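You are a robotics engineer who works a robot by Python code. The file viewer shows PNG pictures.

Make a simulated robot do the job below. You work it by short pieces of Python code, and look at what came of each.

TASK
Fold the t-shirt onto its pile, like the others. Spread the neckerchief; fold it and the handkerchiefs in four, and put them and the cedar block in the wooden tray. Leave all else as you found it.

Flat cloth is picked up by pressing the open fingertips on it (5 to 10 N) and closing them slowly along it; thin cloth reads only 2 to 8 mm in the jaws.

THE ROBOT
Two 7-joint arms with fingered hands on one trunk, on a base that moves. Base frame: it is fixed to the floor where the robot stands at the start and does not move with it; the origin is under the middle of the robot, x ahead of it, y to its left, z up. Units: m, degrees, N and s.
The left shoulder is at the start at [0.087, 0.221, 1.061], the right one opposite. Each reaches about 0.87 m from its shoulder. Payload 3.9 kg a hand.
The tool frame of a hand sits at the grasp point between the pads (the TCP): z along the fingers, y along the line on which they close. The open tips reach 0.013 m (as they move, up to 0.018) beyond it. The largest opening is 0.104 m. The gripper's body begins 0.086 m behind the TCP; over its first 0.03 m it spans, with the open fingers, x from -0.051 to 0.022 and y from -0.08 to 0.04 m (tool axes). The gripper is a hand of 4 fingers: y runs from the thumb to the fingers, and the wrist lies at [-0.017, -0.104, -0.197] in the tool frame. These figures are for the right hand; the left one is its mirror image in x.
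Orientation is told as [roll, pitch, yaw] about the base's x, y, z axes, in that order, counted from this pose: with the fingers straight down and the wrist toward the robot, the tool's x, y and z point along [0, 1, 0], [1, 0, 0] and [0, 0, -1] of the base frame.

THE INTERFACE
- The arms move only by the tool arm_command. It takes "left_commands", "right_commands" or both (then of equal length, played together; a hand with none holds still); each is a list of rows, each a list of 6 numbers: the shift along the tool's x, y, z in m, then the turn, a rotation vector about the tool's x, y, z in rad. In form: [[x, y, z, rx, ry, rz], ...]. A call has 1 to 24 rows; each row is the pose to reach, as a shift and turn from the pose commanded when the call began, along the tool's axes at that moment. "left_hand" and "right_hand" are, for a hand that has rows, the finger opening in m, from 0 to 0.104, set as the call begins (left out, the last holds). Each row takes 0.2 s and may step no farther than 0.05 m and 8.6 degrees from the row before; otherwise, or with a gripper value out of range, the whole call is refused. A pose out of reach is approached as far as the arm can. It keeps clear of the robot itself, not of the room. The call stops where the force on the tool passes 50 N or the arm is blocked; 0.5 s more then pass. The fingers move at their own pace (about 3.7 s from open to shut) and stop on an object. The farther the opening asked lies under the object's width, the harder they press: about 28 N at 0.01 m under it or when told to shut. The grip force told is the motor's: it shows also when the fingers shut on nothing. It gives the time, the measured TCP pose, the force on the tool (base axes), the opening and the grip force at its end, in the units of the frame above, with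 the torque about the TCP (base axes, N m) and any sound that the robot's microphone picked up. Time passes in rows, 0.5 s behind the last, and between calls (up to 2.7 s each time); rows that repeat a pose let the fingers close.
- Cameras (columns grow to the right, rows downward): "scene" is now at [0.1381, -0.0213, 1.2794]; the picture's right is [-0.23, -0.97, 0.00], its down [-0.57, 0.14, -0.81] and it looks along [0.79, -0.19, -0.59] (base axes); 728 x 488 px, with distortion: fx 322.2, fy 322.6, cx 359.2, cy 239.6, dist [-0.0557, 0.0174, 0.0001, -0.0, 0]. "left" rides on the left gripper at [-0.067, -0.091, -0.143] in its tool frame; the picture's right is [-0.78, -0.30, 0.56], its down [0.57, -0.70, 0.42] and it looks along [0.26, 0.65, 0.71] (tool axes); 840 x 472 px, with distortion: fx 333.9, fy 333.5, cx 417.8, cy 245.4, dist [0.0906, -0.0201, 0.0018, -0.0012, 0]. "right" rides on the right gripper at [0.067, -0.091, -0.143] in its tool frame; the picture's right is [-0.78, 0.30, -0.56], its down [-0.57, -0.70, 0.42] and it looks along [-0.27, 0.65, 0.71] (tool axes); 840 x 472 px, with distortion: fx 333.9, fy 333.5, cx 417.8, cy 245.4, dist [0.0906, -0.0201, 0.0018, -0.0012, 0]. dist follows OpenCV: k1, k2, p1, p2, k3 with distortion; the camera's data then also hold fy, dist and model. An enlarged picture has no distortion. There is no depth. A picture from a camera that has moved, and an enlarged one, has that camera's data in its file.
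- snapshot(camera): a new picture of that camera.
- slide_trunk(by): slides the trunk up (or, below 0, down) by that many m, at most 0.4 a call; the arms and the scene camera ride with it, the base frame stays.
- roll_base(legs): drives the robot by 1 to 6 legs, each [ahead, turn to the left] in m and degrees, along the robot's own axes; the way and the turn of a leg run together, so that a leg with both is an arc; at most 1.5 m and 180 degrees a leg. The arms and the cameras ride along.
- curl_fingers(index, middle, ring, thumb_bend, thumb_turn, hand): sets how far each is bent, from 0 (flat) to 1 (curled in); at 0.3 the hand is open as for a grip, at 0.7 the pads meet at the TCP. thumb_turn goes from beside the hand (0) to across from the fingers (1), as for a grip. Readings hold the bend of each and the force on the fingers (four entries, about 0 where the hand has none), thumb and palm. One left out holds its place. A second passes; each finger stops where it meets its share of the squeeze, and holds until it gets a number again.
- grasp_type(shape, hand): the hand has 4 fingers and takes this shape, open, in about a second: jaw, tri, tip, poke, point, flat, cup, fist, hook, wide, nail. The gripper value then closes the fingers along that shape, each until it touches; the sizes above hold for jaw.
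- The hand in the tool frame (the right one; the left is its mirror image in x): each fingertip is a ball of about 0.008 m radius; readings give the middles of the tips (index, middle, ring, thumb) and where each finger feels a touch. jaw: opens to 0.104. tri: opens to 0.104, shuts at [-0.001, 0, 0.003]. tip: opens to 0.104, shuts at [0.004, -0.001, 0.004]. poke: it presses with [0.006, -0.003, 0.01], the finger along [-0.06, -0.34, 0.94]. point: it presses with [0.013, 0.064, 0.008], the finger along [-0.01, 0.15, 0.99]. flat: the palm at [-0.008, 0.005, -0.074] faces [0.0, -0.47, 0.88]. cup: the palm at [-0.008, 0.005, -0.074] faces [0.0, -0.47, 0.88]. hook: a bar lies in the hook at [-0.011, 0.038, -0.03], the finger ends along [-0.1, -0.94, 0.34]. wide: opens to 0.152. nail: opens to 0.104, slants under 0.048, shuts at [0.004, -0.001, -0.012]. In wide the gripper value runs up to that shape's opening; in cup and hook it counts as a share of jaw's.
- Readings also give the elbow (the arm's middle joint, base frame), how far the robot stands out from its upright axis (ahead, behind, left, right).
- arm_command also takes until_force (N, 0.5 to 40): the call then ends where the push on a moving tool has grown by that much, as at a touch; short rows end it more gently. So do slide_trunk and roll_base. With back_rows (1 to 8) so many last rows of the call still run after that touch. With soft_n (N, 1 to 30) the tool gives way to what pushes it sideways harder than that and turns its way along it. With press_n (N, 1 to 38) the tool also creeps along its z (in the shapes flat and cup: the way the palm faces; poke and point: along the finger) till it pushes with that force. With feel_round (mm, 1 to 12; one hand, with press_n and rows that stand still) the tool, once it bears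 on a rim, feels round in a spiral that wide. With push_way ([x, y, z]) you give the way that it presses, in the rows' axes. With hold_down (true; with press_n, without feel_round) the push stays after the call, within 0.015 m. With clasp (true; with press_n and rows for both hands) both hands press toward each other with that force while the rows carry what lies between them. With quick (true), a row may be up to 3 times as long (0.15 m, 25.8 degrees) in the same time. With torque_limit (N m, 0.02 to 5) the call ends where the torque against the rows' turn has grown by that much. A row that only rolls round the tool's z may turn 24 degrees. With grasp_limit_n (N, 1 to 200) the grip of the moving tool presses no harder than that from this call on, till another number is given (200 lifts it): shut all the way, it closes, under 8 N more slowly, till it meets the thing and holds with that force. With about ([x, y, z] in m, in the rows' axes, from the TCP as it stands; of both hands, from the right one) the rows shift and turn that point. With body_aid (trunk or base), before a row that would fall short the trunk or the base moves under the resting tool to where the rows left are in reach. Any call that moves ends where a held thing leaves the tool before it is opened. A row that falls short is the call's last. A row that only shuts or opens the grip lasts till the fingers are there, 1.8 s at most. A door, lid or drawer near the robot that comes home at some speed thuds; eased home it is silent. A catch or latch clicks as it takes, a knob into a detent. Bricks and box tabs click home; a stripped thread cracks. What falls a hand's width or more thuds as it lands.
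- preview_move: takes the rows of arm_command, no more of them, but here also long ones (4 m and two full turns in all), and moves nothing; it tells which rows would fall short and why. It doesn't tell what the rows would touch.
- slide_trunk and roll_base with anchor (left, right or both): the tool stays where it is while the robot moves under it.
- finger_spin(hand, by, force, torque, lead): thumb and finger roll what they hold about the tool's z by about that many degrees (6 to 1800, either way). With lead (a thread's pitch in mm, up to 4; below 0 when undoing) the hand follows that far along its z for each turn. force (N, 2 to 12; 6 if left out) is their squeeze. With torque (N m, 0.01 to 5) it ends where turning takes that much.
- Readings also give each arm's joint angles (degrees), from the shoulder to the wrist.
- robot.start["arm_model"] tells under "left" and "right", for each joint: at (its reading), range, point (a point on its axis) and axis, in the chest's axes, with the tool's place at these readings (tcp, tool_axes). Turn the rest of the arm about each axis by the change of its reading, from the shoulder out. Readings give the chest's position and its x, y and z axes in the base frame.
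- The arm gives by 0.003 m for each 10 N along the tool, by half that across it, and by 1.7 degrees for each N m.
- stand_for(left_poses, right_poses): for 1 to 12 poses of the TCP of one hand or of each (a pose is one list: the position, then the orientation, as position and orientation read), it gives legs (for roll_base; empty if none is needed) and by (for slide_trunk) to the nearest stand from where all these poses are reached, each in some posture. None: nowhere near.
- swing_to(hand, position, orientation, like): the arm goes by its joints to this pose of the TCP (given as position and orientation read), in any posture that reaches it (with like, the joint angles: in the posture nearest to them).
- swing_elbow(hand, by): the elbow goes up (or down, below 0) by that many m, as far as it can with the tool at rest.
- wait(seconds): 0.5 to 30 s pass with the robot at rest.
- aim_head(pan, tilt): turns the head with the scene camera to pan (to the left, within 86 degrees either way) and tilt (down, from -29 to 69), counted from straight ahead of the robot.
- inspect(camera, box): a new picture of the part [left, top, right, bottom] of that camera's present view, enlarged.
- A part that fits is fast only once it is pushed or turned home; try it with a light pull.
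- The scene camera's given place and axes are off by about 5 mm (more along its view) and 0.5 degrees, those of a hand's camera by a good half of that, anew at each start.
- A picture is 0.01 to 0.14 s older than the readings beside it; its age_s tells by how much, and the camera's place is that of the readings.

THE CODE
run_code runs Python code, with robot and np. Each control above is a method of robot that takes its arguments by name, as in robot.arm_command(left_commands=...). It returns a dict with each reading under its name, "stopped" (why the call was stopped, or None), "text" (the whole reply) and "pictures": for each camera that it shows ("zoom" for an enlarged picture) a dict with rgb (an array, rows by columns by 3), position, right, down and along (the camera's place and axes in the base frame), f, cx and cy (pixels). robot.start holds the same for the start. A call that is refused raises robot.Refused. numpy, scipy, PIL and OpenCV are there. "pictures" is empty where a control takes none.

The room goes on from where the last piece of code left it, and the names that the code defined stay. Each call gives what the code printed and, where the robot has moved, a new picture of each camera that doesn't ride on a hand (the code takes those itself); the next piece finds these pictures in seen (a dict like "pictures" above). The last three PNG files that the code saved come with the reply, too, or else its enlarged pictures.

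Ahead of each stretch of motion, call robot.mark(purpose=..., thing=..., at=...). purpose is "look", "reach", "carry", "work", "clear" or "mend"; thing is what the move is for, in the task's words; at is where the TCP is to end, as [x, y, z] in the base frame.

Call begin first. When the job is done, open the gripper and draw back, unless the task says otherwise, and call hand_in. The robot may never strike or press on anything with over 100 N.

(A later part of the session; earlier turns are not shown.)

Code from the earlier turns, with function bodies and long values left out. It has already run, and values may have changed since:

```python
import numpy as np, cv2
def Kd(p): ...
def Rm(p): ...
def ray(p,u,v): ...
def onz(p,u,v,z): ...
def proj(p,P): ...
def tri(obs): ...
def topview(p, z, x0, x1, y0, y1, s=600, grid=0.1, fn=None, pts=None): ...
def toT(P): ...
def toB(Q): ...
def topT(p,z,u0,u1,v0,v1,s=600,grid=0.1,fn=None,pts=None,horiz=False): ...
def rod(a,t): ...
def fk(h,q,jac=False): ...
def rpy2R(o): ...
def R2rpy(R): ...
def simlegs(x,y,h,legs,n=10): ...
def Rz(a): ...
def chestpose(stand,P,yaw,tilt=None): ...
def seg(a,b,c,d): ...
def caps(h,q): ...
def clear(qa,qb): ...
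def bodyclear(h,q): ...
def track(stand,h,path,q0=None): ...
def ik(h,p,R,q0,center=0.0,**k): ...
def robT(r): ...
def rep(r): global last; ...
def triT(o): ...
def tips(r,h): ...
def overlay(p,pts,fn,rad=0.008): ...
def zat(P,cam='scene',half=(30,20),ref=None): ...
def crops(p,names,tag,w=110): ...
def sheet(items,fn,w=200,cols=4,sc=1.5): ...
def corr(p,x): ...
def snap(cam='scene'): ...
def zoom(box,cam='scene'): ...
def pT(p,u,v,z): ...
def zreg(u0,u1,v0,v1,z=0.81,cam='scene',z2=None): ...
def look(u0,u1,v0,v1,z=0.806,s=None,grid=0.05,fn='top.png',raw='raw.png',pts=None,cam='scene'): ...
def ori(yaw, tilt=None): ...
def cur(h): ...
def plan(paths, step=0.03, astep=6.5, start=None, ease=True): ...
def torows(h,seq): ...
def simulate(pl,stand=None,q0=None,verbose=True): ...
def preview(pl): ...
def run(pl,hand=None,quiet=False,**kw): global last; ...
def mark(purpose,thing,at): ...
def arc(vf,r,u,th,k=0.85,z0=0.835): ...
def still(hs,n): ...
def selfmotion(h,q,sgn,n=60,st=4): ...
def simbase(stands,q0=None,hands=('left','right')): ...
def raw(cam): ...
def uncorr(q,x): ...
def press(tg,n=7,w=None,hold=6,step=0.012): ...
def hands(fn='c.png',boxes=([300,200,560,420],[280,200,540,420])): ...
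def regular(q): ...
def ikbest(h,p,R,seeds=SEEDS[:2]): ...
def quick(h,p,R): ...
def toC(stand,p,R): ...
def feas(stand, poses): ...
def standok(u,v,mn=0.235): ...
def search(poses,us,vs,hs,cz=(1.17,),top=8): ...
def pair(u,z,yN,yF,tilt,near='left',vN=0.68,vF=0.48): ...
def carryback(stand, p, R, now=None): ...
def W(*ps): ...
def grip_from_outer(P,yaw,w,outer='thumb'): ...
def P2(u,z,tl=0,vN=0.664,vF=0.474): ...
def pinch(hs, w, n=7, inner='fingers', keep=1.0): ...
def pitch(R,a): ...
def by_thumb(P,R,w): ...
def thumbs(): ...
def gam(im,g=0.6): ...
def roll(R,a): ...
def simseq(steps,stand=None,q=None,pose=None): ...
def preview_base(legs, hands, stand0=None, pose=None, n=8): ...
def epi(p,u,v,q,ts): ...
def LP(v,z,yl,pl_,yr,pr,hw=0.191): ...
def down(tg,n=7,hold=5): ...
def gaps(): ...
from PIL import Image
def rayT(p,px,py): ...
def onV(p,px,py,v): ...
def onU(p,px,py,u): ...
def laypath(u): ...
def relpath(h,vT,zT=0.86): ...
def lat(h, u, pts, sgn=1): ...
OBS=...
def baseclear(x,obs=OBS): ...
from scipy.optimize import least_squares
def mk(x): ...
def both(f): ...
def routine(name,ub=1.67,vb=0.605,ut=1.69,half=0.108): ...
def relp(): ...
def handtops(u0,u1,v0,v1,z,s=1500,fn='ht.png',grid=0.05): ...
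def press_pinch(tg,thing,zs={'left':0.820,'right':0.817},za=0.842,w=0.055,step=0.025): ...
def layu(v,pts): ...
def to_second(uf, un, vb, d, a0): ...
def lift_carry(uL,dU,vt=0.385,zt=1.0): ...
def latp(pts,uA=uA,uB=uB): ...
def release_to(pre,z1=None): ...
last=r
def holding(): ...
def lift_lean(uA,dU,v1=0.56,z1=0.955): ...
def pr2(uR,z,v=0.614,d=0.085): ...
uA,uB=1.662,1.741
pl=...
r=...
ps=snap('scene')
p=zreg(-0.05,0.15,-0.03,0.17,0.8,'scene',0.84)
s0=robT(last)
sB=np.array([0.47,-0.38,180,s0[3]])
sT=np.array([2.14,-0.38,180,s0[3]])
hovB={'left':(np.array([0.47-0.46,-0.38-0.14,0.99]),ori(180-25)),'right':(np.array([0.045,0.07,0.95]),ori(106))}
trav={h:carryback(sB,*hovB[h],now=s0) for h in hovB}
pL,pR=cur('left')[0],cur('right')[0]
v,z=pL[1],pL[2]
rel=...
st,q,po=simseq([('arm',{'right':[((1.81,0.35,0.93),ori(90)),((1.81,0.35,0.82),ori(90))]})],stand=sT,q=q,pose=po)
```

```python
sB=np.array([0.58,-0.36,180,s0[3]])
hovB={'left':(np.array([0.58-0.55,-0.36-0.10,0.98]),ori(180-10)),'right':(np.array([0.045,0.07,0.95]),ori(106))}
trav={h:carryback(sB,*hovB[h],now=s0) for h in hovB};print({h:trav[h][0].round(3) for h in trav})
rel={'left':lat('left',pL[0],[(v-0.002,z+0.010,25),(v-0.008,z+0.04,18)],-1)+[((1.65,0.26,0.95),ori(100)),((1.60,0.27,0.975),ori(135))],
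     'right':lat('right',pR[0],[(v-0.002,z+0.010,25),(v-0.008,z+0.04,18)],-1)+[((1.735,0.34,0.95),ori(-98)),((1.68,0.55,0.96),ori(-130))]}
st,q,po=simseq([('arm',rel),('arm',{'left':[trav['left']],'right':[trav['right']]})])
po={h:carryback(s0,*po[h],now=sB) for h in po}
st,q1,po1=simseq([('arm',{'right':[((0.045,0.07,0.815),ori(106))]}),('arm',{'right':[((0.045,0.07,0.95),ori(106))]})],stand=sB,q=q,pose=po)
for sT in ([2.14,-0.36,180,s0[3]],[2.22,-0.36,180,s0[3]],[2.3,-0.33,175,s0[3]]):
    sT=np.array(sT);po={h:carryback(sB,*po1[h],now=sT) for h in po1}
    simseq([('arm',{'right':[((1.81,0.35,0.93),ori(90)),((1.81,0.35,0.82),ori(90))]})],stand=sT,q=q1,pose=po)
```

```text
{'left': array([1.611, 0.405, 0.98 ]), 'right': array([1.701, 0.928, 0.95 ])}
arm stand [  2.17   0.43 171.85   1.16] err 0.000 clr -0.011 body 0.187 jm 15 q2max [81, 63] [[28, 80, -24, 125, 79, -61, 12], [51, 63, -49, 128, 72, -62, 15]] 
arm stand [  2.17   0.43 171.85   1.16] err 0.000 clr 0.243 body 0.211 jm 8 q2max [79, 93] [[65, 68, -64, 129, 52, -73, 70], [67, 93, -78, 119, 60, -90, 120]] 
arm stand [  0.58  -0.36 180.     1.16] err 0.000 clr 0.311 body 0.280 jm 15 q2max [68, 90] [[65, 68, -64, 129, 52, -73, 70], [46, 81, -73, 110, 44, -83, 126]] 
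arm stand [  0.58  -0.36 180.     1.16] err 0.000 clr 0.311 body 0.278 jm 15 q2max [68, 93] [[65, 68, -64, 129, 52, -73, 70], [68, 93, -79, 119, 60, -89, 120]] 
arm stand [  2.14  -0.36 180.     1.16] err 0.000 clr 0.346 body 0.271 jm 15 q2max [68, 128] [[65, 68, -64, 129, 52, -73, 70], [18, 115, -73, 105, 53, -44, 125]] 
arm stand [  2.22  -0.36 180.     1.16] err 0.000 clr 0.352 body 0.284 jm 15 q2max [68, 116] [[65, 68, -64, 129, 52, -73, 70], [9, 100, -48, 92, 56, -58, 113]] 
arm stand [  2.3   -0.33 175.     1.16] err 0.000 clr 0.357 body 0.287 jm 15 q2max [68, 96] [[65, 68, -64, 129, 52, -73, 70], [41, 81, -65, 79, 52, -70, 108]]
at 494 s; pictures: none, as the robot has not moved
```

```python
sB=np.array([0.58,-0.36,180,s0[3]])
hovB={'left':(np.array([0.58-0.55,-0.36-0.10,0.98]),ori(180-10)),'right':(np.array([0.045,0.07,0.95]),ori(196))}
trav={h:carryback(sB,*hovB[h],now=s0) for h in hovB}
rel={'left':lat('left',pL[0],[(v-0.002,z+0.010,25),(v-0.008,z+0.04,18)],-1)+[((1.65,0.26,0.95),ori(100)),((1.59,0.27,0.975),ori(135))],
     'right':lat('right',pR[0],[(v-0.002,z+0.010,25),(v-0.008,z+0.04,18)],-1)+[((1.735,0.34,0.95),ori(-98)),((1.68,0.58,0.96),ori(-130))]}
st,q,po=simseq([('arm',rel),('arm',{'left':[trav['left']],'right':[trav['right']]})])
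po={h:carryback(s0,*po[h],now=sB) for h in po}
st,q1,po1=simseq([('arm',{'right':[((0.045,0.07,0.815),ori(196))]}),('arm',{'right':[((0.045,0.07,0.95),ori(196))]})],stand=sB,q=q,pose=po)
for sT in ([2.28,-0.34,170,s0[3]],[2.25,-0.36,150,s0[3]],[2.2,-0.34,140,s0[3]]):
    sT=np.array(sT);po={h:carryback(sB,*po1[h],now=sT) for h in po1}
    simseq([('arm',{'right':[((1.81,0.35,0.93),ori(92)),((1.81,0.35,0.82),ori(92))]})],stand=sT,q=q1,pose=po)
pl=plan(rel,step=[0.004,0.014,0.035,0.04],astep=7.5);simulate(pl);r=preview(pl)
if 'every row' in r['text']:
    mark('clear','purple handkerchief',(1.59,0.27,0.975))
    for h in pl: pl[h]=[cur(h)]+pl[h]
    r=run(pl,hand=0.06)
    p=look(1.55,1.90,0.0,0.50,z=0.84)
```

```text
arm stand [  2.17   0.43 171.85   1.16] err 0.000 clr -0.011 body 0.187 jm 15 q2max [80, 66] [[31, 79, -26, 123, 80, -60, 11], [47, 66, -44, 128, 76, -62, 10]] 
arm stand [  2.17   0.43 171.85   1.16] err 0.000 clr 0.283 body 0.223 jm 14 q2max [78, 87] [[63, 68, -63, 129, 51, -73, 69], [-5, 86, 4, 113, 83, -54, 6]] 
arm stand [  0.58  -0.36 180.     1.16] err 0.000 clr 0.396 body 0.300 jm 15 q2max [67, 83] [[63, 68, -63, 129, 51, -73, 69], [-1, 78, -16, 107, 70, -41, 6]] 
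arm stand [  0.58  -0.36 180.     1.16] err 0.000 clr 0.392 body 0.304 jm 15 q2max [67, 86] [[63, 68, -63, 129, 51, -73, 69], [-5, 87, 4, 113, 83, -54, 6]] 
arm stand [  2.28  -0.34 170.     1.16] err 0.000 clr 0.401 body 0.290 jm 15 q2max [67, 92] [[63, 68, -63, 129, 51, -73, 69], [44, 77, -67, 78, 50, -69, 104]] 
arm stand [  2.25  -0.36 150.     1.16] err 0.000 clr 0.325 body 0.241 jm 15 q2max [67, 85] [[63, 68, -63, 129, 51, -73, 69], [61, 46, -71, 56, 44, -70, 93]] 
arm stand [  2.2   -0.34 140.     1.16] err 0.000 clr 0.251 body 0.232 jm 15 q2max [67, 84] [[63, 68, -63, 129, 51, -73, 69], [64, 41, -75, 63, 42, -72, 95]] 
left err mm [0, 0, 0, 0, 0, 0, 0, 0, 0, 0, 0, 0, 0, 0, 0] q end [31, 79, -26, 123, 80, -60, 11]
right err mm [0, 0, 0, 0, 0, 0, 0, 0, 0, 0, 0, 0, 0, 0, 0] q end [47, 66, -44, 128, 76, -62, 10]
arm clearance -0.011 body 0.187
preview: every row is in reach
left fingertips at the last pose, as now bent (base frame): [[2.211, -0.402, 0.97], [2.196, -0.411, 0.97], [2.181, -0.422, 0.974], [2.211, -0.419, 0.971]]
right fingertips at the last pose, as now bent (base frame): [[2.383, -0.146, 0.954], [2.374, -0.131, 0.954], [2.365, -0.114, 0.958], [2.392, -0.131, 0.955]]
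t 499.7 stopped None stand [  2.169   0.426 171.85    1.158]
  left [1.591 0.271 0.975] [  0.  -0. 135.] F [-0.3, -0.2, -0.2] open 0.059 grip 0.0 fing [0.0, 0.1, 0.0, 0.0, 0.0, 0.1] q [42, 88, -40, 124, 84, -52, 12]
  right [1.681 0.581 0.96 ] [   0.   -0. -130.] F [0.3, 0.2, -0.6] open 0.0594 grip 0.0 fing [0.1, 0.0, 0.1, 0.1, 0.0, 0.0] q [92, 79, -94, 130, 87, -35, 14]
  * left joints allow a turn about the tool's z of [180.0, -150.0]
  * right joints allow a turn about the tool's z of [140.0, -190.0]
  * stops so far 1
at 500 s; pictures: scene, raw.png, top.png
```

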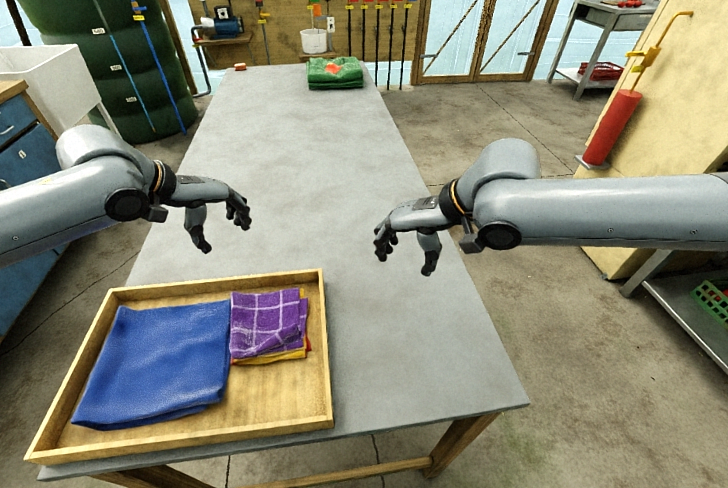

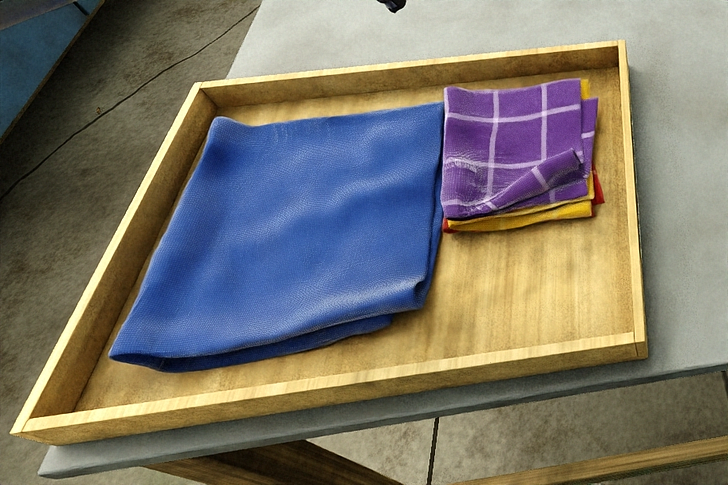

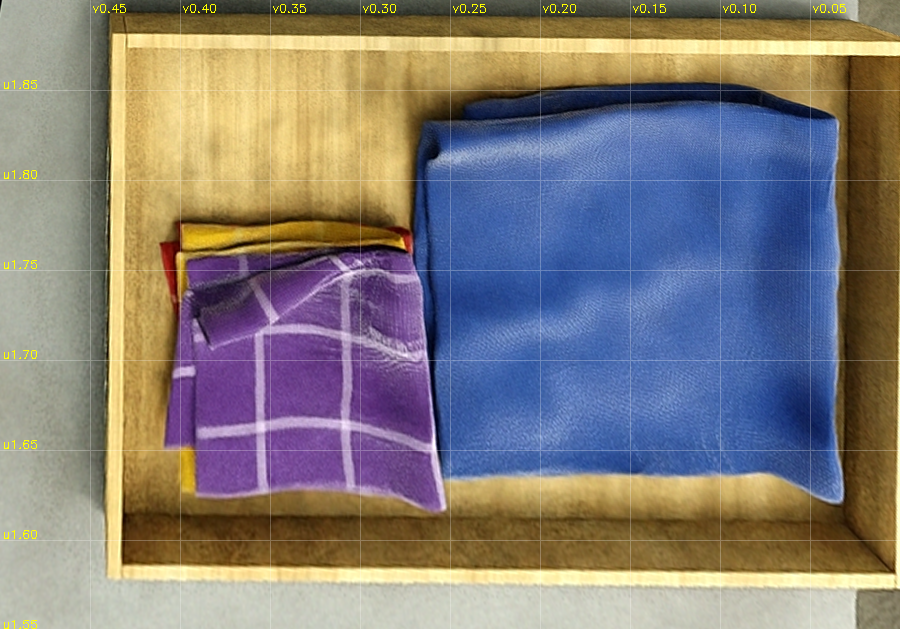

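```python
pz=zreg(1.62,1.79,0.26,0.43,0.83,'scene',0.87);Image.fromarray(pz['rgb']).save('raw.png')
hands('h.png')
```

```text
at 500 s; pictures: raw.png, h.png
```

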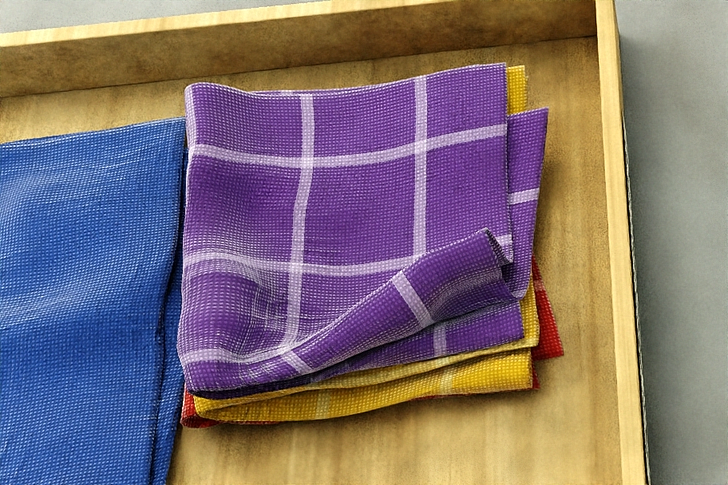

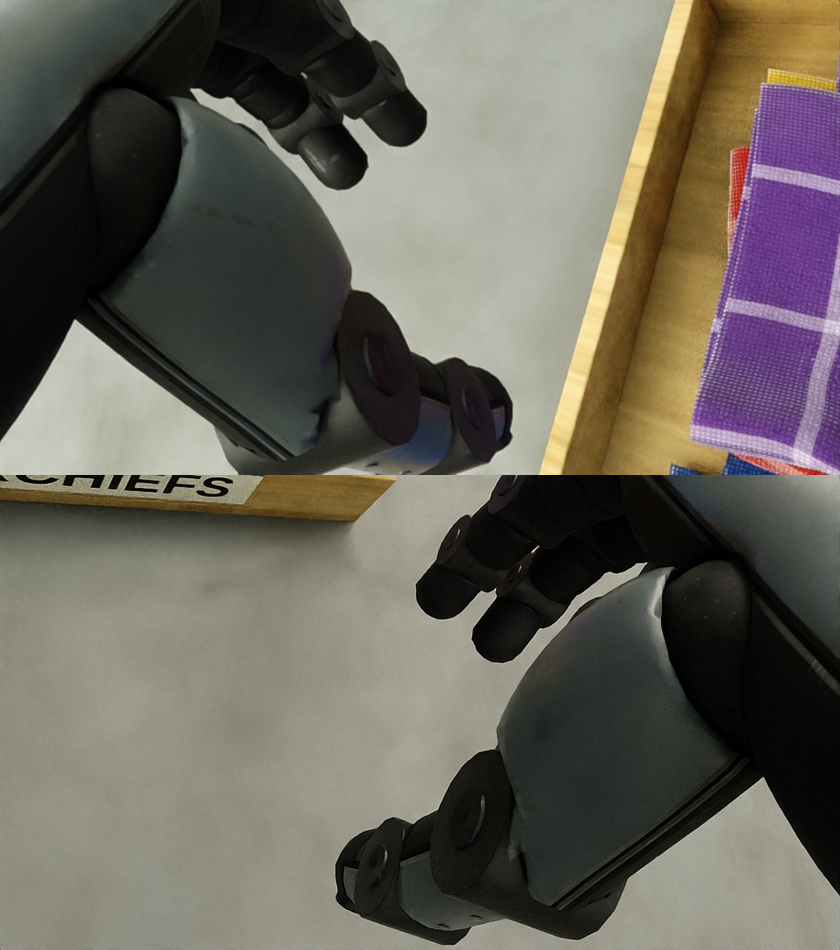

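```python
pl_=snap('left')
print(triT([(pz,505,63),(pl_,762,84)]))
print(triT([(pz,307,95),(pl_,724,305)]))
print(triT([(pz,307,162),(pl_,830,326)]))
print(triT([(pz,420,78),(pl_,752,171)]))
print(triT([(pz,524,66),(pl_,768,69)]))
for z in (0.85,0.86,0.87,0.88): print(z,'tip',pT(pz,488,229,z).round(3),'stripe',pT(pz,398,275,z).round(3))
print('base',pT(pz,430,325,0.845).round(3),pT(pz,518,298,0.845).round(3),'inside',pT(pz,420,255,0.84).round(3),pT(pz,505,240,0.84).round(3))
```

```text
(array([1.71 , 0.407, 0.954]), [0.002, 0.002])
(array([1.7  , 0.323, 0.924]), [0.0092, 0.0092])
(array([1.728, 0.323, 0.922]), [0.0106, 0.0106])
(array([1.708, 0.373, 0.943]), [0.0021, 0.0021])
(array([1.711, 0.413, 0.954]), [0.0027, 0.0027])
0.85 tip [1.713 0.385 0.85 ] stripe [1.729 0.351 0.85 ]
0.86 tip [1.719 0.387 0.86 ] stripe [1.734 0.353 0.86 ]
0.87 tip [1.726 0.388 0.87 ] stripe [1.74  0.355 0.87 ]
0.88 tip [1.732 0.389 0.88 ] stripe [1.746 0.357 0.88 ]
base [1.749 0.362 0.845] [1.742 0.396 0.845] inside [1.715 0.357 0.84 ] [1.713 0.391 0.84 ]
at 500 s; pictures: none, as the robot has not moved
```

```python
for z in (0.83,0.84,0.85,0.9,0.95):
    print(z,[pT(pl_,x,y,z)[:2].round(3).tolist() for x,y in [(762,84),(752,171),(724,305),(695,440)]],'|',[pT(pz,x,y,z)[:2].round(3).tolist() for x,y in [(505,63),(420,78),(307,95),(188,85)]])
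print(toT(np.array(pl_['position'])),pl_['rgb'].shape,pl_['f'],pl_['cx'])
Image.fromarray(pl_['rgb']).save('raw.png')
```

```text
0.83 [[1.713, 0.526], [1.714, 0.448], [1.708, 0.346], [1.7, 0.261]] | [[1.617, 0.39], [1.62, 0.352], [1.622, 0.303], [1.609, 0.25]]
0.84 [[1.713, 0.517], [1.713, 0.441], [1.708, 0.343], [1.7, 0.261]] | [[1.625, 0.392], [1.628, 0.354], [1.63, 0.306], [1.617, 0.254]]
0.85 [[1.712, 0.507], [1.713, 0.434], [1.707, 0.34], [1.7, 0.261]] | [[1.633, 0.393], [1.635, 0.356], [1.638, 0.309], [1.625, 0.258]]
0.9 [[1.71, 0.46], [1.711, 0.401], [1.706, 0.323], [1.701, 0.259]] | [[1.671, 0.399], [1.673, 0.366], [1.675, 0.323], [1.664, 0.277]]
0.95 [[1.708, 0.412], [1.709, 0.367], [1.705, 0.307], [1.701, 0.257]] | [[1.709, 0.405], [1.711, 0.376], [1.713, 0.337], [1.703, 0.296]]
[1.70192023 0.25211227 1.1186    ] (472, 840, 3) 333.9 417.8
at 500 s; pictures: raw.png
```

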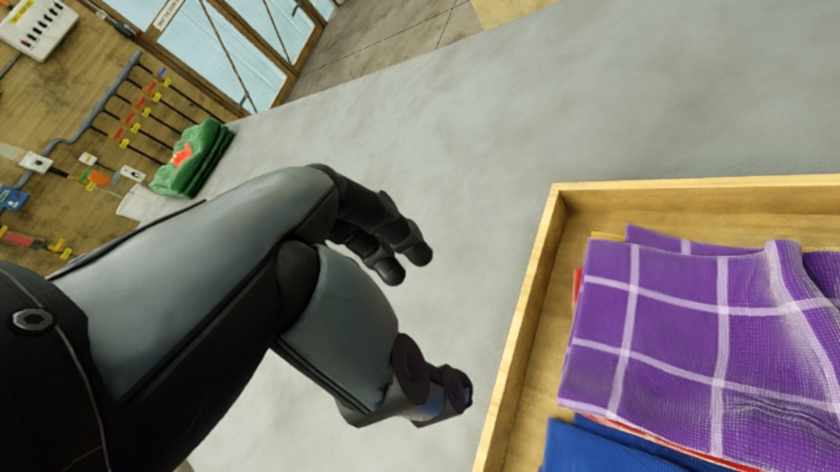

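```python
for a,b in [((505,63),(588,238)),((420,146),(634,289)),((307,162),(626,352)),((419,260),(724,312)),((297,268),(719,383)),((488,229),(769,241)),((398,275),(793,310))]:
    print(triT([(pz,*a),(pl_,*b)]))
```

```text
(array([1.621, 0.389, 0.831]), [0.0026, 0.0026])
(array([1.658, 0.351, 0.828]), [0.0032, 0.0032])
(array([1.66 , 0.303, 0.829]), [0.0033, 0.0033])
(array([1.706, 0.349, 0.816]), [0.0038, 0.0038])
(array([1.707, 0.301, 0.823]), [0.0037, 0.0037])
(array([1.72 , 0.384, 0.857]), [0.0035, 0.0035])
(array([1.731, 0.347, 0.849]), [0.0044, 0.0044])
at 500 s; pictures: none, as the robot has not moved
```

```python
Rk=pitch(ori(200),25)
pa={'right':[((1.70,0.44,0.925),pitch(ori(212),16)),((1.718,0.366,0.895),Rk),((1.724,0.361,0.870),Rk),((1.765,0.366,0.868),Rk),((1.808,0.372,0.865),Rk),((1.815,0.385,0.895),Rk),((1.76,0.50,0.95),pitch(ori(197),12))]}
pl=plan(pa,step=[0.035,0.028,0.012,0.011,0.011,0.016,0.035],astep=7);simulate(pl);r=preview(pl)
```

```text
right err mm [0, 0, 0, 0, 0, 0, 0, 0, 0, 0, 0, 0, 0, 0, 0, 0, 0, 0, 0, 0, 0, 0, 0, 0] q end [77, 61, -77, 141, 62, -75, 75]
arm clearance 0.052 body 0.137
preview: every row is in reach
right fingertips at the last pose, as now bent (base frame): [[2.399, -0.248, 0.938], [2.4, -0.227, 0.938], [2.399, -0.205, 0.941], [2.474, -0.238, 0.954]]
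at 500 s; pictures: scene
```

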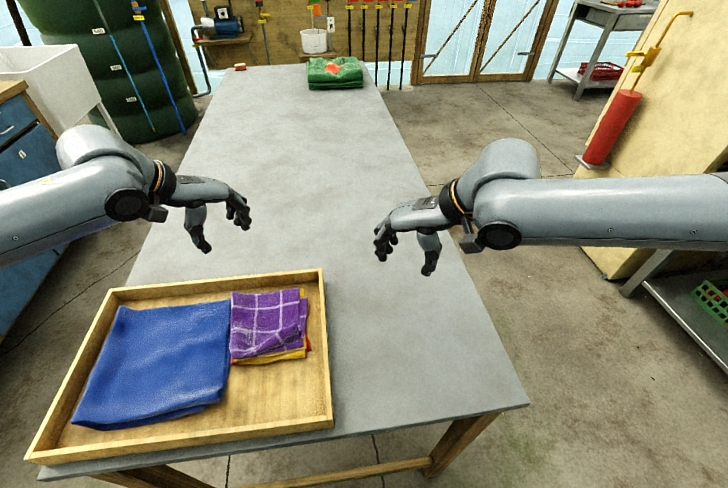

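```python
pa['right'][-2]=((1.808,0.385,0.897),Rk);pa['right'][-1]=((1.69,0.60,0.955),pitch(ori(197),10))
pl=plan(pa,step=[0.035,0.028,0.012,0.011,0.011,0.016,0.04],astep=7);simulate(pl);r=preview(pl)
if 'every row' in r['text']:
    mark('work','purple handkerchief',(1.808,0.372,0.865))
    r=run(pl)
    pz=zreg(1.62,1.79,0.26,0.43,0.83,'scene',0.87);Image.fromarray(pz['rgb']).save('raw.png')
    pl_=snap('left');Image.fromarray(pl_['rgb']).save('l.png')
```

```text
right err mm [0, 0, 0, 0, 0, 0, 0, 0, 0, 0, 0, 0, 0, 0, 0, 0, 0, 0, 0, 0, 0, 0, 0, 0, 0, 0, 0, 0, 0, 0, 0, 0, 0] q end [65, 72, -65, 132, 66, -68, 53]
arm clearance 0.05 body 0.144
preview: every row is in reach
right fingertips at the last pose, as now bent (base frame): [[2.361, -0.132, 0.944], [2.362, -0.111, 0.945], [2.361, -0.089, 0.948], [2.436, -0.122, 0.958]]
t 507.2 stopped None stand [  2.169   0.426 171.75    1.158]
  left [1.59  0.271 0.974] [  0.  -0. 135.] F [-0.1, -0.2, -0.3] open 0.059 grip 0.0 fing [0.0, 0.0, 0.0, 0.0, 0.1, 0.1] q [42, 87, -40, 124, 84, -52, 12]
  right [1.69  0.6   0.955] [   0.   10. -163.] F [0.6, 0.1, -0.4] open 0.0594 grip 0.0 fing [0.0, 0.1, 0.0, 0.0, 0.1, 0.0] q [96, 76, -99, 133, 71, -53, 59]
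  * right joints allow a turn about the tool's z of [160.0, -210.0]
  * stops so far 1
at 507 s; pictures: scene, raw.png, l.png
```

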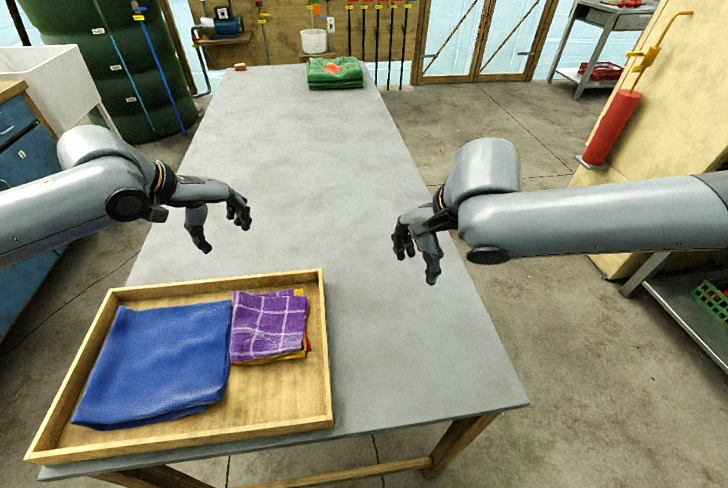

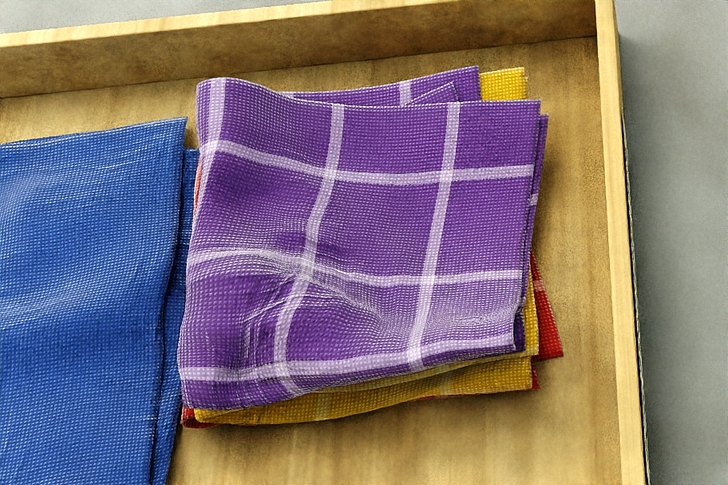

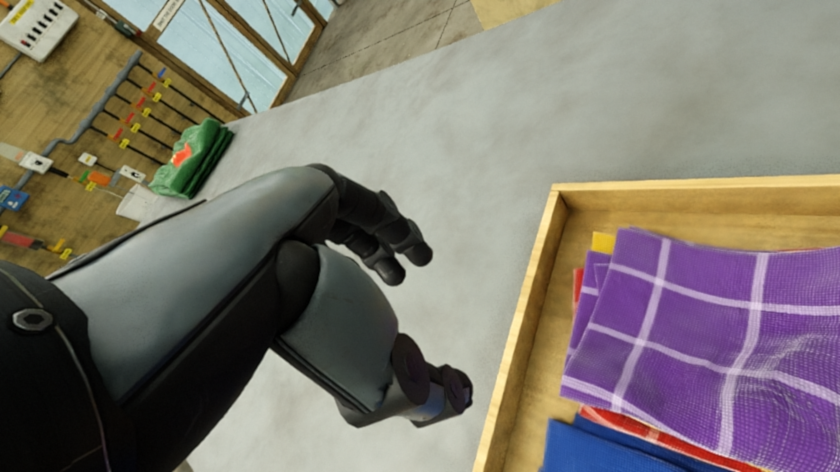

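```python
s=robT(last)
OB2=OBS+[(0.04,0.03)]+[(u,-0.93) for u in np.arange(-0.6,3.6,0.05)]
def mk(x): return [[-0.17,42],[0.10,270-s[2]-42],[x[0],0],[np.pi/2*0.33,-90],[x[1],0]]
res=least_squares(lambda x:(np.array(simlegs(*s[:3],mk(x),n=6)[-1][:2])-[0.58,-0.36]),[0.4,1.3])
legs=[[float(a),float(b)] for a,b in mk(res.x)];print(np.round(legs,3))
P_=simlegs(*s[:3],legs,n=6)
print([(np.round(x,2).tolist(),round(float(baseclear(x,OB2)),3)) for x in P_[::2]])
s0=s
trav={h:carryback(sB,*hovB[h],now=s0) for h in hovB}
pl=plan({h:[trav[h]] for h in trav},step=0.04,astep=7);simulate(pl);r=preview(pl)
```

```text
[[ -0.17   42.   ]
 [  0.1    56.25 ]
 [  0.407   0.   ]
 [  0.518 -90.   ]
 [  1.375   0.   ]]
[([2.17, 0.43, 171.75], 0.04), ([2.23, 0.42, 185.75], 0.102), ([2.28, 0.44, 199.75], 0.13), ([2.33, 0.46, 213.75], 0.166), ([2.31, 0.44, 232.5], 0.145), ([2.29, 0.41, 251.25], 0.158), ([2.29, 0.38, 270.0], 0.201), ([2.29, 0.24, 270.0], 0.201), ([2.29, 0.11, 270.0], 0.201), ([2.29, -0.03, 270.0], 0.201), ([2.24, -0.19, 240.0], 0.217), ([2.12, -0.32, 210.0], 0.2), ([1.96, -0.36, 180.0], 0.155), ([1.5, -0.36, 180.0], 0.212), ([1.04, -0.36, 180.0], 0.335), ([0.58, -0.36, 180.0], 0.335)]
left err mm [0, 0, 0, 0, 0, 0, 0, 0, 0] q end [63, 68, -63, 129, 51, -73, 69]
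right err mm [0, 0, 0, 0, 0, 0, 0, 0, 0] q end [-5, 87, 4, 113, 83, -54, 6]
arm clearance 0.273 body 0.223
preview: every row is in reach
left fingertips at the last pose, as now bent (base frame): [[2.24, -0.255, 0.977], [2.228, -0.273, 0.977], [2.216, -0.291, 0.981], [2.298, -0.308, 0.978]]
right fingertips at the last pose, as now bent (base frame): [[2.463, 0.185, 0.946], [2.467, 0.205, 0.946], [2.471, 0.227, 0.949], [2.541, 0.183, 0.947]]
at 507 s; pictures: scene
```

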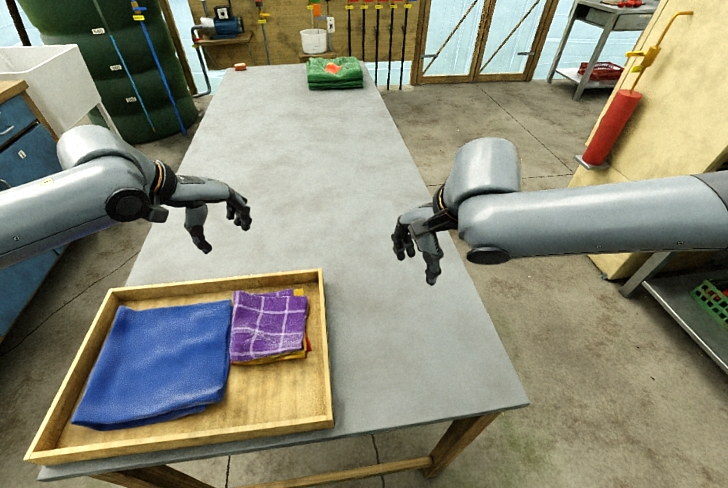

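```python
mark('clear','purple handkerchief',trav['left'][0])
pl=plan({'left':[(np.array([1.60,0.405,0.96]),trav['left'][1])]},step=0.035,astep=7);r=preview(pl)
if 'every row' in r['text']:
    r=run(pl);print(r['stands out'],r['left_elbow'])
if r['stands out'][2]<0.56:
    mark('reach','cedar block',(0.09,-0.26,0.955))
    r=robot.roll_base(legs=legs);rep(r);last=r
    r=robot.aim_head(pan=-30,tilt=45);last=r
```

```text
preview: every row is in reach
left fingertips at the last pose, as now bent (base frame): [[2.23, -0.253, 0.957], [2.218, -0.271, 0.957], [2.205, -0.289, 0.961], [2.287, -0.306, 0.958]]
t 509.2 stopped None stand [  2.169   0.426 171.85    1.158]
  left [1.601 0.405 0.96 ] [  0.  -0. 162.] F [-0.2, -0.2, -0.1] open 0.059 grip 0.1 fing [0.0, 0.0, 0.0, 0.0, 0.0, 0.0] q [52, 60, -54, 126, 45, -77, 64]
  right [1.69  0.599 0.955] [   0.   10. -163.] F [0.5, 0.3, -0.7] open 0.0594 grip 0.1 fing [0.0, 0.1, 0.1, 0.0, 0.0, 0.1] q [96, 76, -99, 133, 71, -53, 60]
  * left joints allow a turn about the tool's z of [220.0, -110.0]
  * stops so far 1
[0.64, 0.24, 0.5, 0.51] [2.376, -0.7009, 1.099]
t 526.6 stopped None stand [  0.578  -0.355 179.75    1.158]
  left [ 0.014 -0.452  0.961] [  0.  -0. 170.] F [-0.3, 0.1, -0.2] open 0.059 grip 0.1 fing [0.0, 0.1, 0.0, 0.0, 0.0, 0.1] q [52, 60, -54, 125, 45, -77, 63]
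  right [ 0.077 -0.247  0.955] [  -0.   10. -155.] F [0.3, 0.2, -0.7] open 0.0594 grip 0.0 fing [0.0, 0.0, 0.0, 0.1, 0.1, 0.1] q [96, 76, -98, 133, 70, -53, 60]
  * stops so far 1
  * cut short leg 4
at 528 s; pictures: scene
```

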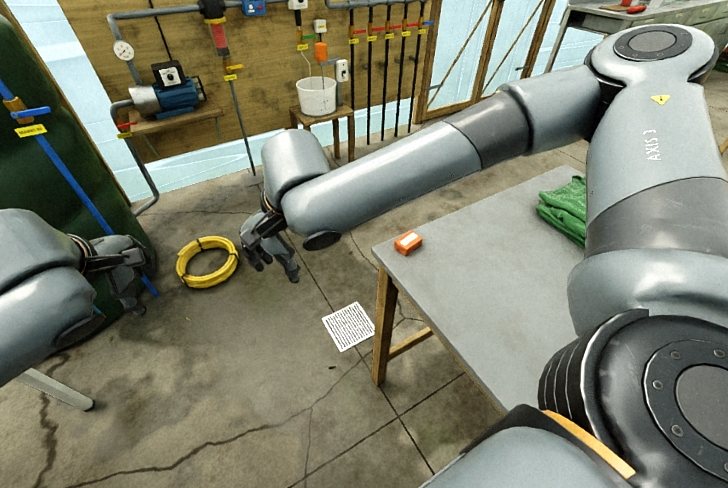

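```python
pb=look(-0.03,0.13,-0.02,0.16,z=0.826,grid=0.02)
print([k for k in last if 'cut' in k])
```

```text
[]
at 528 s; pictures: raw.png, top.png
```

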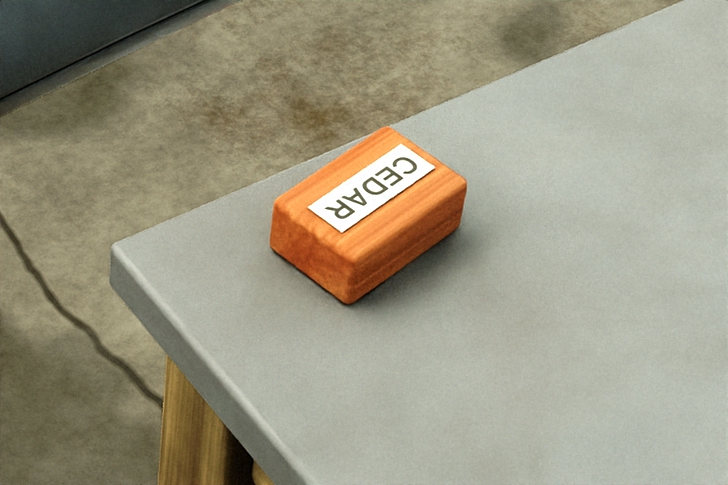

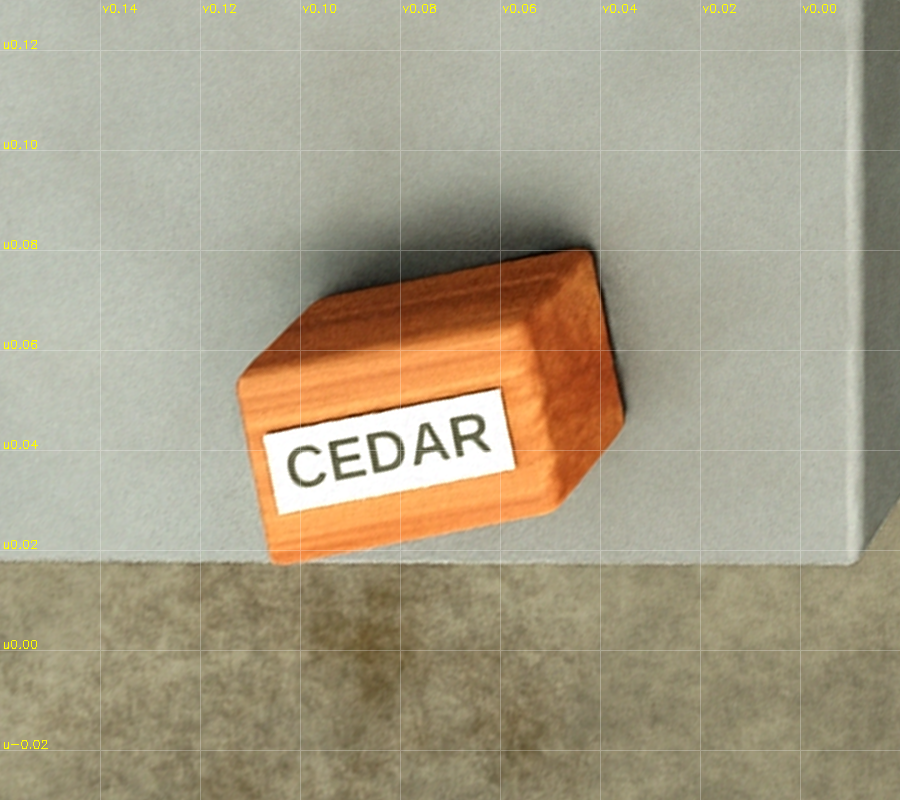

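```python
RB=ori(191)
pl=plan({'right':[((0.055,-0.05,0.94),pitch(ori(195),3)),((0.041,0.062,0.90),RB),((0.04,0.072,0.872),RB)]},step=[0.04,0.03,0.018],astep=6);simulate(pl);r=preview(pl)
if 'every row' in r['text']:
    mark('reach','cedar block',(0.04,0.072,0.872))
    r=run(pl,hand=0.066)
    pr=snap('right');Image.fromarray(pr['rgb']).save('r.png')
    topT(pr,0.822,-0.03,0.13,-0.02,0.16,s=4500,grid=0.02,fn='top.png')
```

```text
right err mm [0, 0, 0, 0, 0, 0, 0, 0, 0, 0, 0] q end [-1, 85, -12, 112, 70, -43, 17]
arm clearance 0.122 body 0.226
preview: every row is in reach
right fingertips at the last pose, as now bent (base frame): [[0.627, -0.162, 0.868], [0.63, -0.141, 0.868], [0.632, -0.119, 0.871], [0.704, -0.16, 0.869]]
t 530.7 stopped None stand [  0.578  -0.355 179.85    1.158]
  left [ 0.014 -0.453  0.961] [  0.  -0. 170.] F [-0.1, -0.1, -0.5] open 0.059 grip 0.0 fing [0.0, 0.0, 0.1, 0.1, 0.0, 0.0] q [52, 60, -54, 125, 45, -78, 63]
  right [0.041 0.072 0.872] [   0.    0. -169.] F [0.3, 0.2, -0.6] open 0.0662 grip 0.0 fing [0.0, 0.0, 0.1, 0.0, 0.1, 0.1] q [74, 104, -104, 116, 72, -21, 30]
  * right joints allow a turn about the tool's z of [0.0, 0.0]
  * stops so far 1
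at 531 s; pictures: scene, r.png, top.png
```

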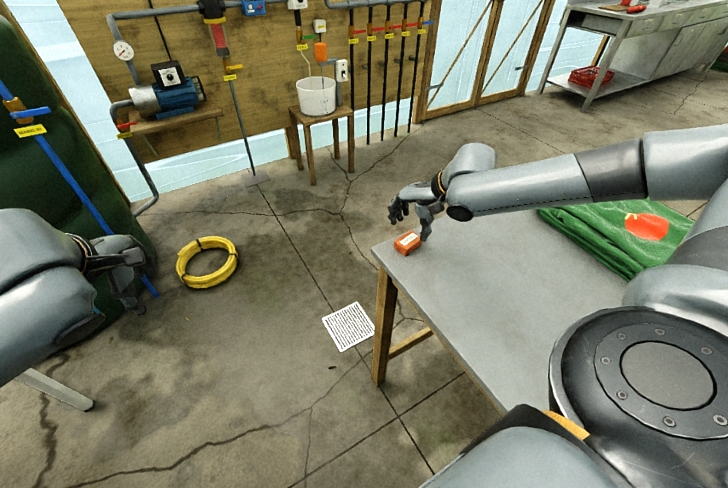

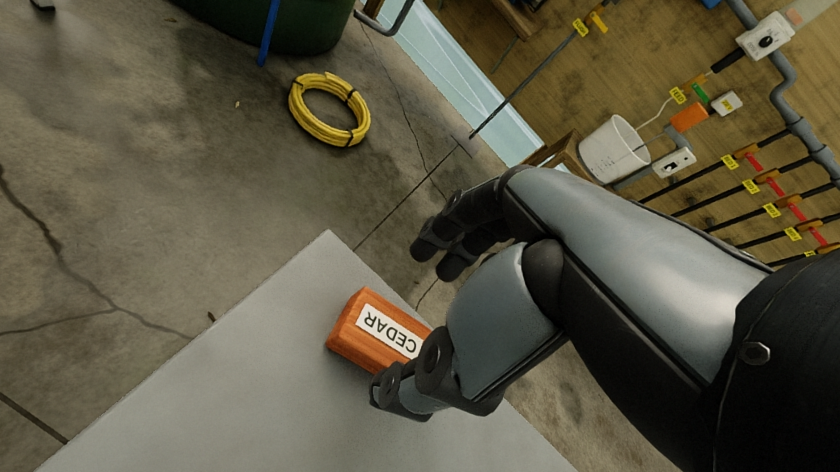

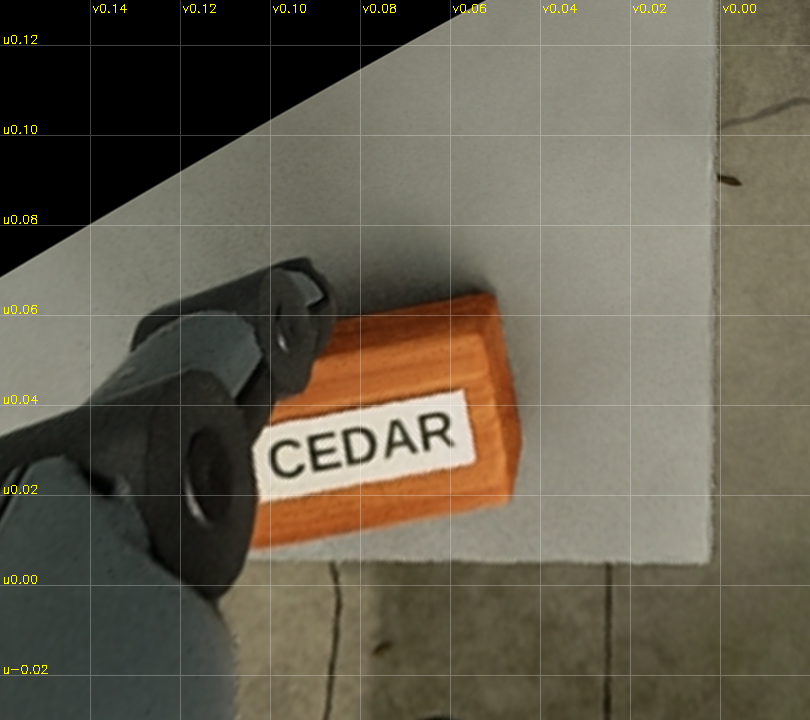

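```python
RB=ori(190)
pl=plan({'right':[((0.0325,0.074,0.848),RB),((0.032,0.074,0.816),RB)]},step=[0.012,0.011]);simulate(pl);r=preview(pl)
if 'every row' in r['text']:
    mark('reach','cedar block',(0.032,0.074,0.816))
    r=run(pl)
    if not r['stopped'] and abs(r['right_wrist_force'][2])<3:
        r=robot.arm_command(right_commands=[[0,0,0,0,0,0]],right_hand=0.028,grasp_limit_n=15);rep(r);last=r
    print(np.round(last['right_fingertips'],4),last['right_finger forces'])
    hands('h.png')
```

```text
right err mm [0, 0, 0, 0, 0, 0] q end [19, 91, -46, 108, 65, -28, 27]
arm clearance 0.391 body 0.3
preview: every row is in reach
right fingertips at the last pose, as now bent (base frame): [[0.616, -0.158, 0.812], [0.619, -0.136, 0.812], [0.621, -0.114, 0.815], [0.698, -0.156, 0.813]]
t 532.2 stopped None stand [  0.578  -0.355 179.85    1.158]
  left [ 0.013 -0.452  0.96 ] [  0.  -0. 170.] F [0.0, 0.0, -0.2] open 0.059 grip 0.0 fing [0.0, 0.1, 0.1, 0.0, 0.0, 0.0] q [52, 60, -54, 125, 45, -78, 63]
  right [0.032 0.074 0.816] [   0.   -0. -170.] F [0.3, 0.4, -0.7] open 0.0662 grip 0.0 fing [0.0, 0.1, 0.0, 0.1, 0.0, 0.0] q [65, 97, -103, 109, 55, -14, 45]
  * right joints allow a turn about the tool's z of [150.0, 0.0]
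  * stops so far 1
t 533.7 stopped None stand [  0.578  -0.355 179.85    1.158]
  left [ 0.014 -0.452  0.96 ] [  0.  -0. 170.] F [0.0, 0.1, -0.3] open 0.059 grip 0.0 fing [0.0, 0.0, 0.0, 0.0, 0.1, 0.0] q [52, 60, -54, 125, 45, -78, 63]
  right [0.032 0.074 0.816] [   0.   -0. -170.] F [0.2, 0.1, -0.7] open 0.0324 grip 13.9 fing [7.6, 4.8, 2.0, 0.0, 14.5, 0.1] q [65, 97, -103, 109, 55, -14, 45]
  * left_mean force [-0.01, 0.01, -0.34]
  * right_mean force [0.28, 0.31, -0.61]
  * right_touch [[0.0088, 0.0176, 0.0035], [-0.0108, 0.0162, 0.0043], [-0.0314, 0.0166, -0.0001], [-0.0007, -0.022, 0.0027]]
  * right joints allow a turn about the tool's z of [150.0, 0.0]
  * stops so far 1
[[ 0.0089  0.0228  0.0039]
 [-0.0107  0.0236  0.0038]
 [-0.0308  0.0223  0.0001]
 [ 0.     -0.0281  0.0027]] [7.6, 4.8, 2.0, 0.0, 14.5, 0.1]
at 534 s; pictures: scene, h.png
```

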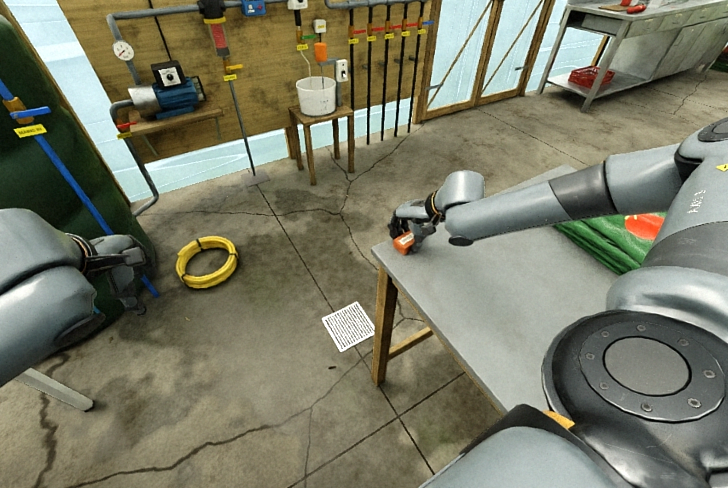

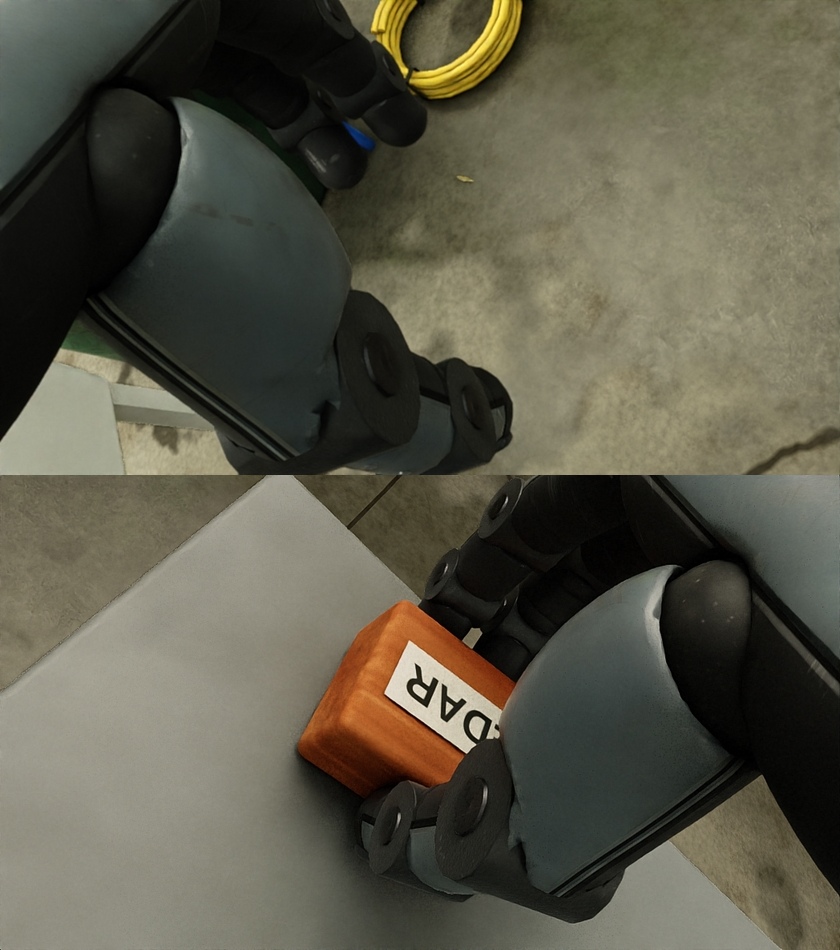

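```python
s0=robT(last)
legsT=[[-1.47,0],[-0.15,-28]]
P_=simlegs(*s0[:3],legsT,n=6);sT=np.r_[P_[-1],s0[3]];print(sT,[round(float(baseclear(x,OB2)),3) for x in P_])
hovT=(np.array([1.812,0.35,0.925]),ori(92))
cp=carryback(sT,*hovT,now=s0);print(cp[0].round(3))
pl=plan({'right':[((0.032,0.074,0.85),RB),((0.0,0.09,0.905),ori(172)),cp]},step=[0.012,0.025,0.03],astep=7);Q,E,c,b=simulate(pl);r=preview(pl)
simseq([('arm',{'right':[((1.812,0.35,0.82),ori(92))]})],stand=sT,q={h:Q[h][-1] for h in Q},pose={'left':carryback(s0,*cur('left'),now=sT),'right':hovT})
print('left hand at the end',carryback(s0,*cur('left'),now=sT)[0].round(2))
if 'every row' in r['text']:
    mark('carry','cedar block',cp[0])
    r=run(pl);print(r['stands out'])
    pr=snap('right');Image.fromarray(pr['rgb']).save('r.png')
    p=look(0.02,0.55,0.38,0.80,z=0.865)
```

```text
[  2.19168775  -0.39555428 151.85         1.158     ] [0.339, 0.339, 0.338, 0.337, 0.179, 0.154, 0.154, 0.148, 0.151, 0.165, 0.187, 0.215, 0.234]
[-0.108  0.125  0.925]
right err mm [0, 0, 0, 0, 0, 0, 0, 0, 0, 0, 0, 0, 0] q end [65, 69, -73, 77, 54, -74, 90]
arm clearance 0.371 body 0.277
preview: every row is in reach
right fingertips at the last pose, as now bent (base frame): [[0.525, -0.042, 0.921], [0.544, -0.037, 0.921], [0.564, -0.034, 0.925], [0.545, -0.089, 0.922]]
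arm stand [  2.19  -0.4  151.85   1.16] err 0.000 clr 0.389 body 0.264 jm 19 q2max [60, 67] [[52, 60, -54, 125, 45, -78, 63], [54, 60, -68, 68, 44, -67, 93]] 
left hand at the end [ 1.65 -0.22  0.96]
t 537.1 stopped None stand [  0.578  -0.355 179.85    1.158]
  left [ 0.014 -0.452  0.961] [  0.  -0. 170.] F [-0.1, 0.0, -0.2] open 0.059 grip 0.1 fing [0.0, 0.0, 0.1, 0.0, 0.1, 0.0] q [52, 60, -54, 125, 45, -78, 63]
  right [-0.108  0.125  0.926] [ -0.   0. 120.] F [0.5, 0.5, -0.6] open 0.0335 grip 15.2 fing [7.1, 4.8, 2.2, 0.0, 13.9, 0.0] q [81, 72, -97, 79, 64, -67, 96]
  * right_touch [[0.0093, 0.0182, 0.0042], [-0.0102, 0.0168, 0.0044], [-0.0311, 0.0166, 0.0001], [0.0003, -0.022, 0.0027]]
  * right joints allow a turn about the tool's z of [50.0, -100.0]
  * stops so far 1
[0.73, 0.24, 0.5, 0.54]
at 537 s; pictures: scene, r.png, raw.png, top.png
```

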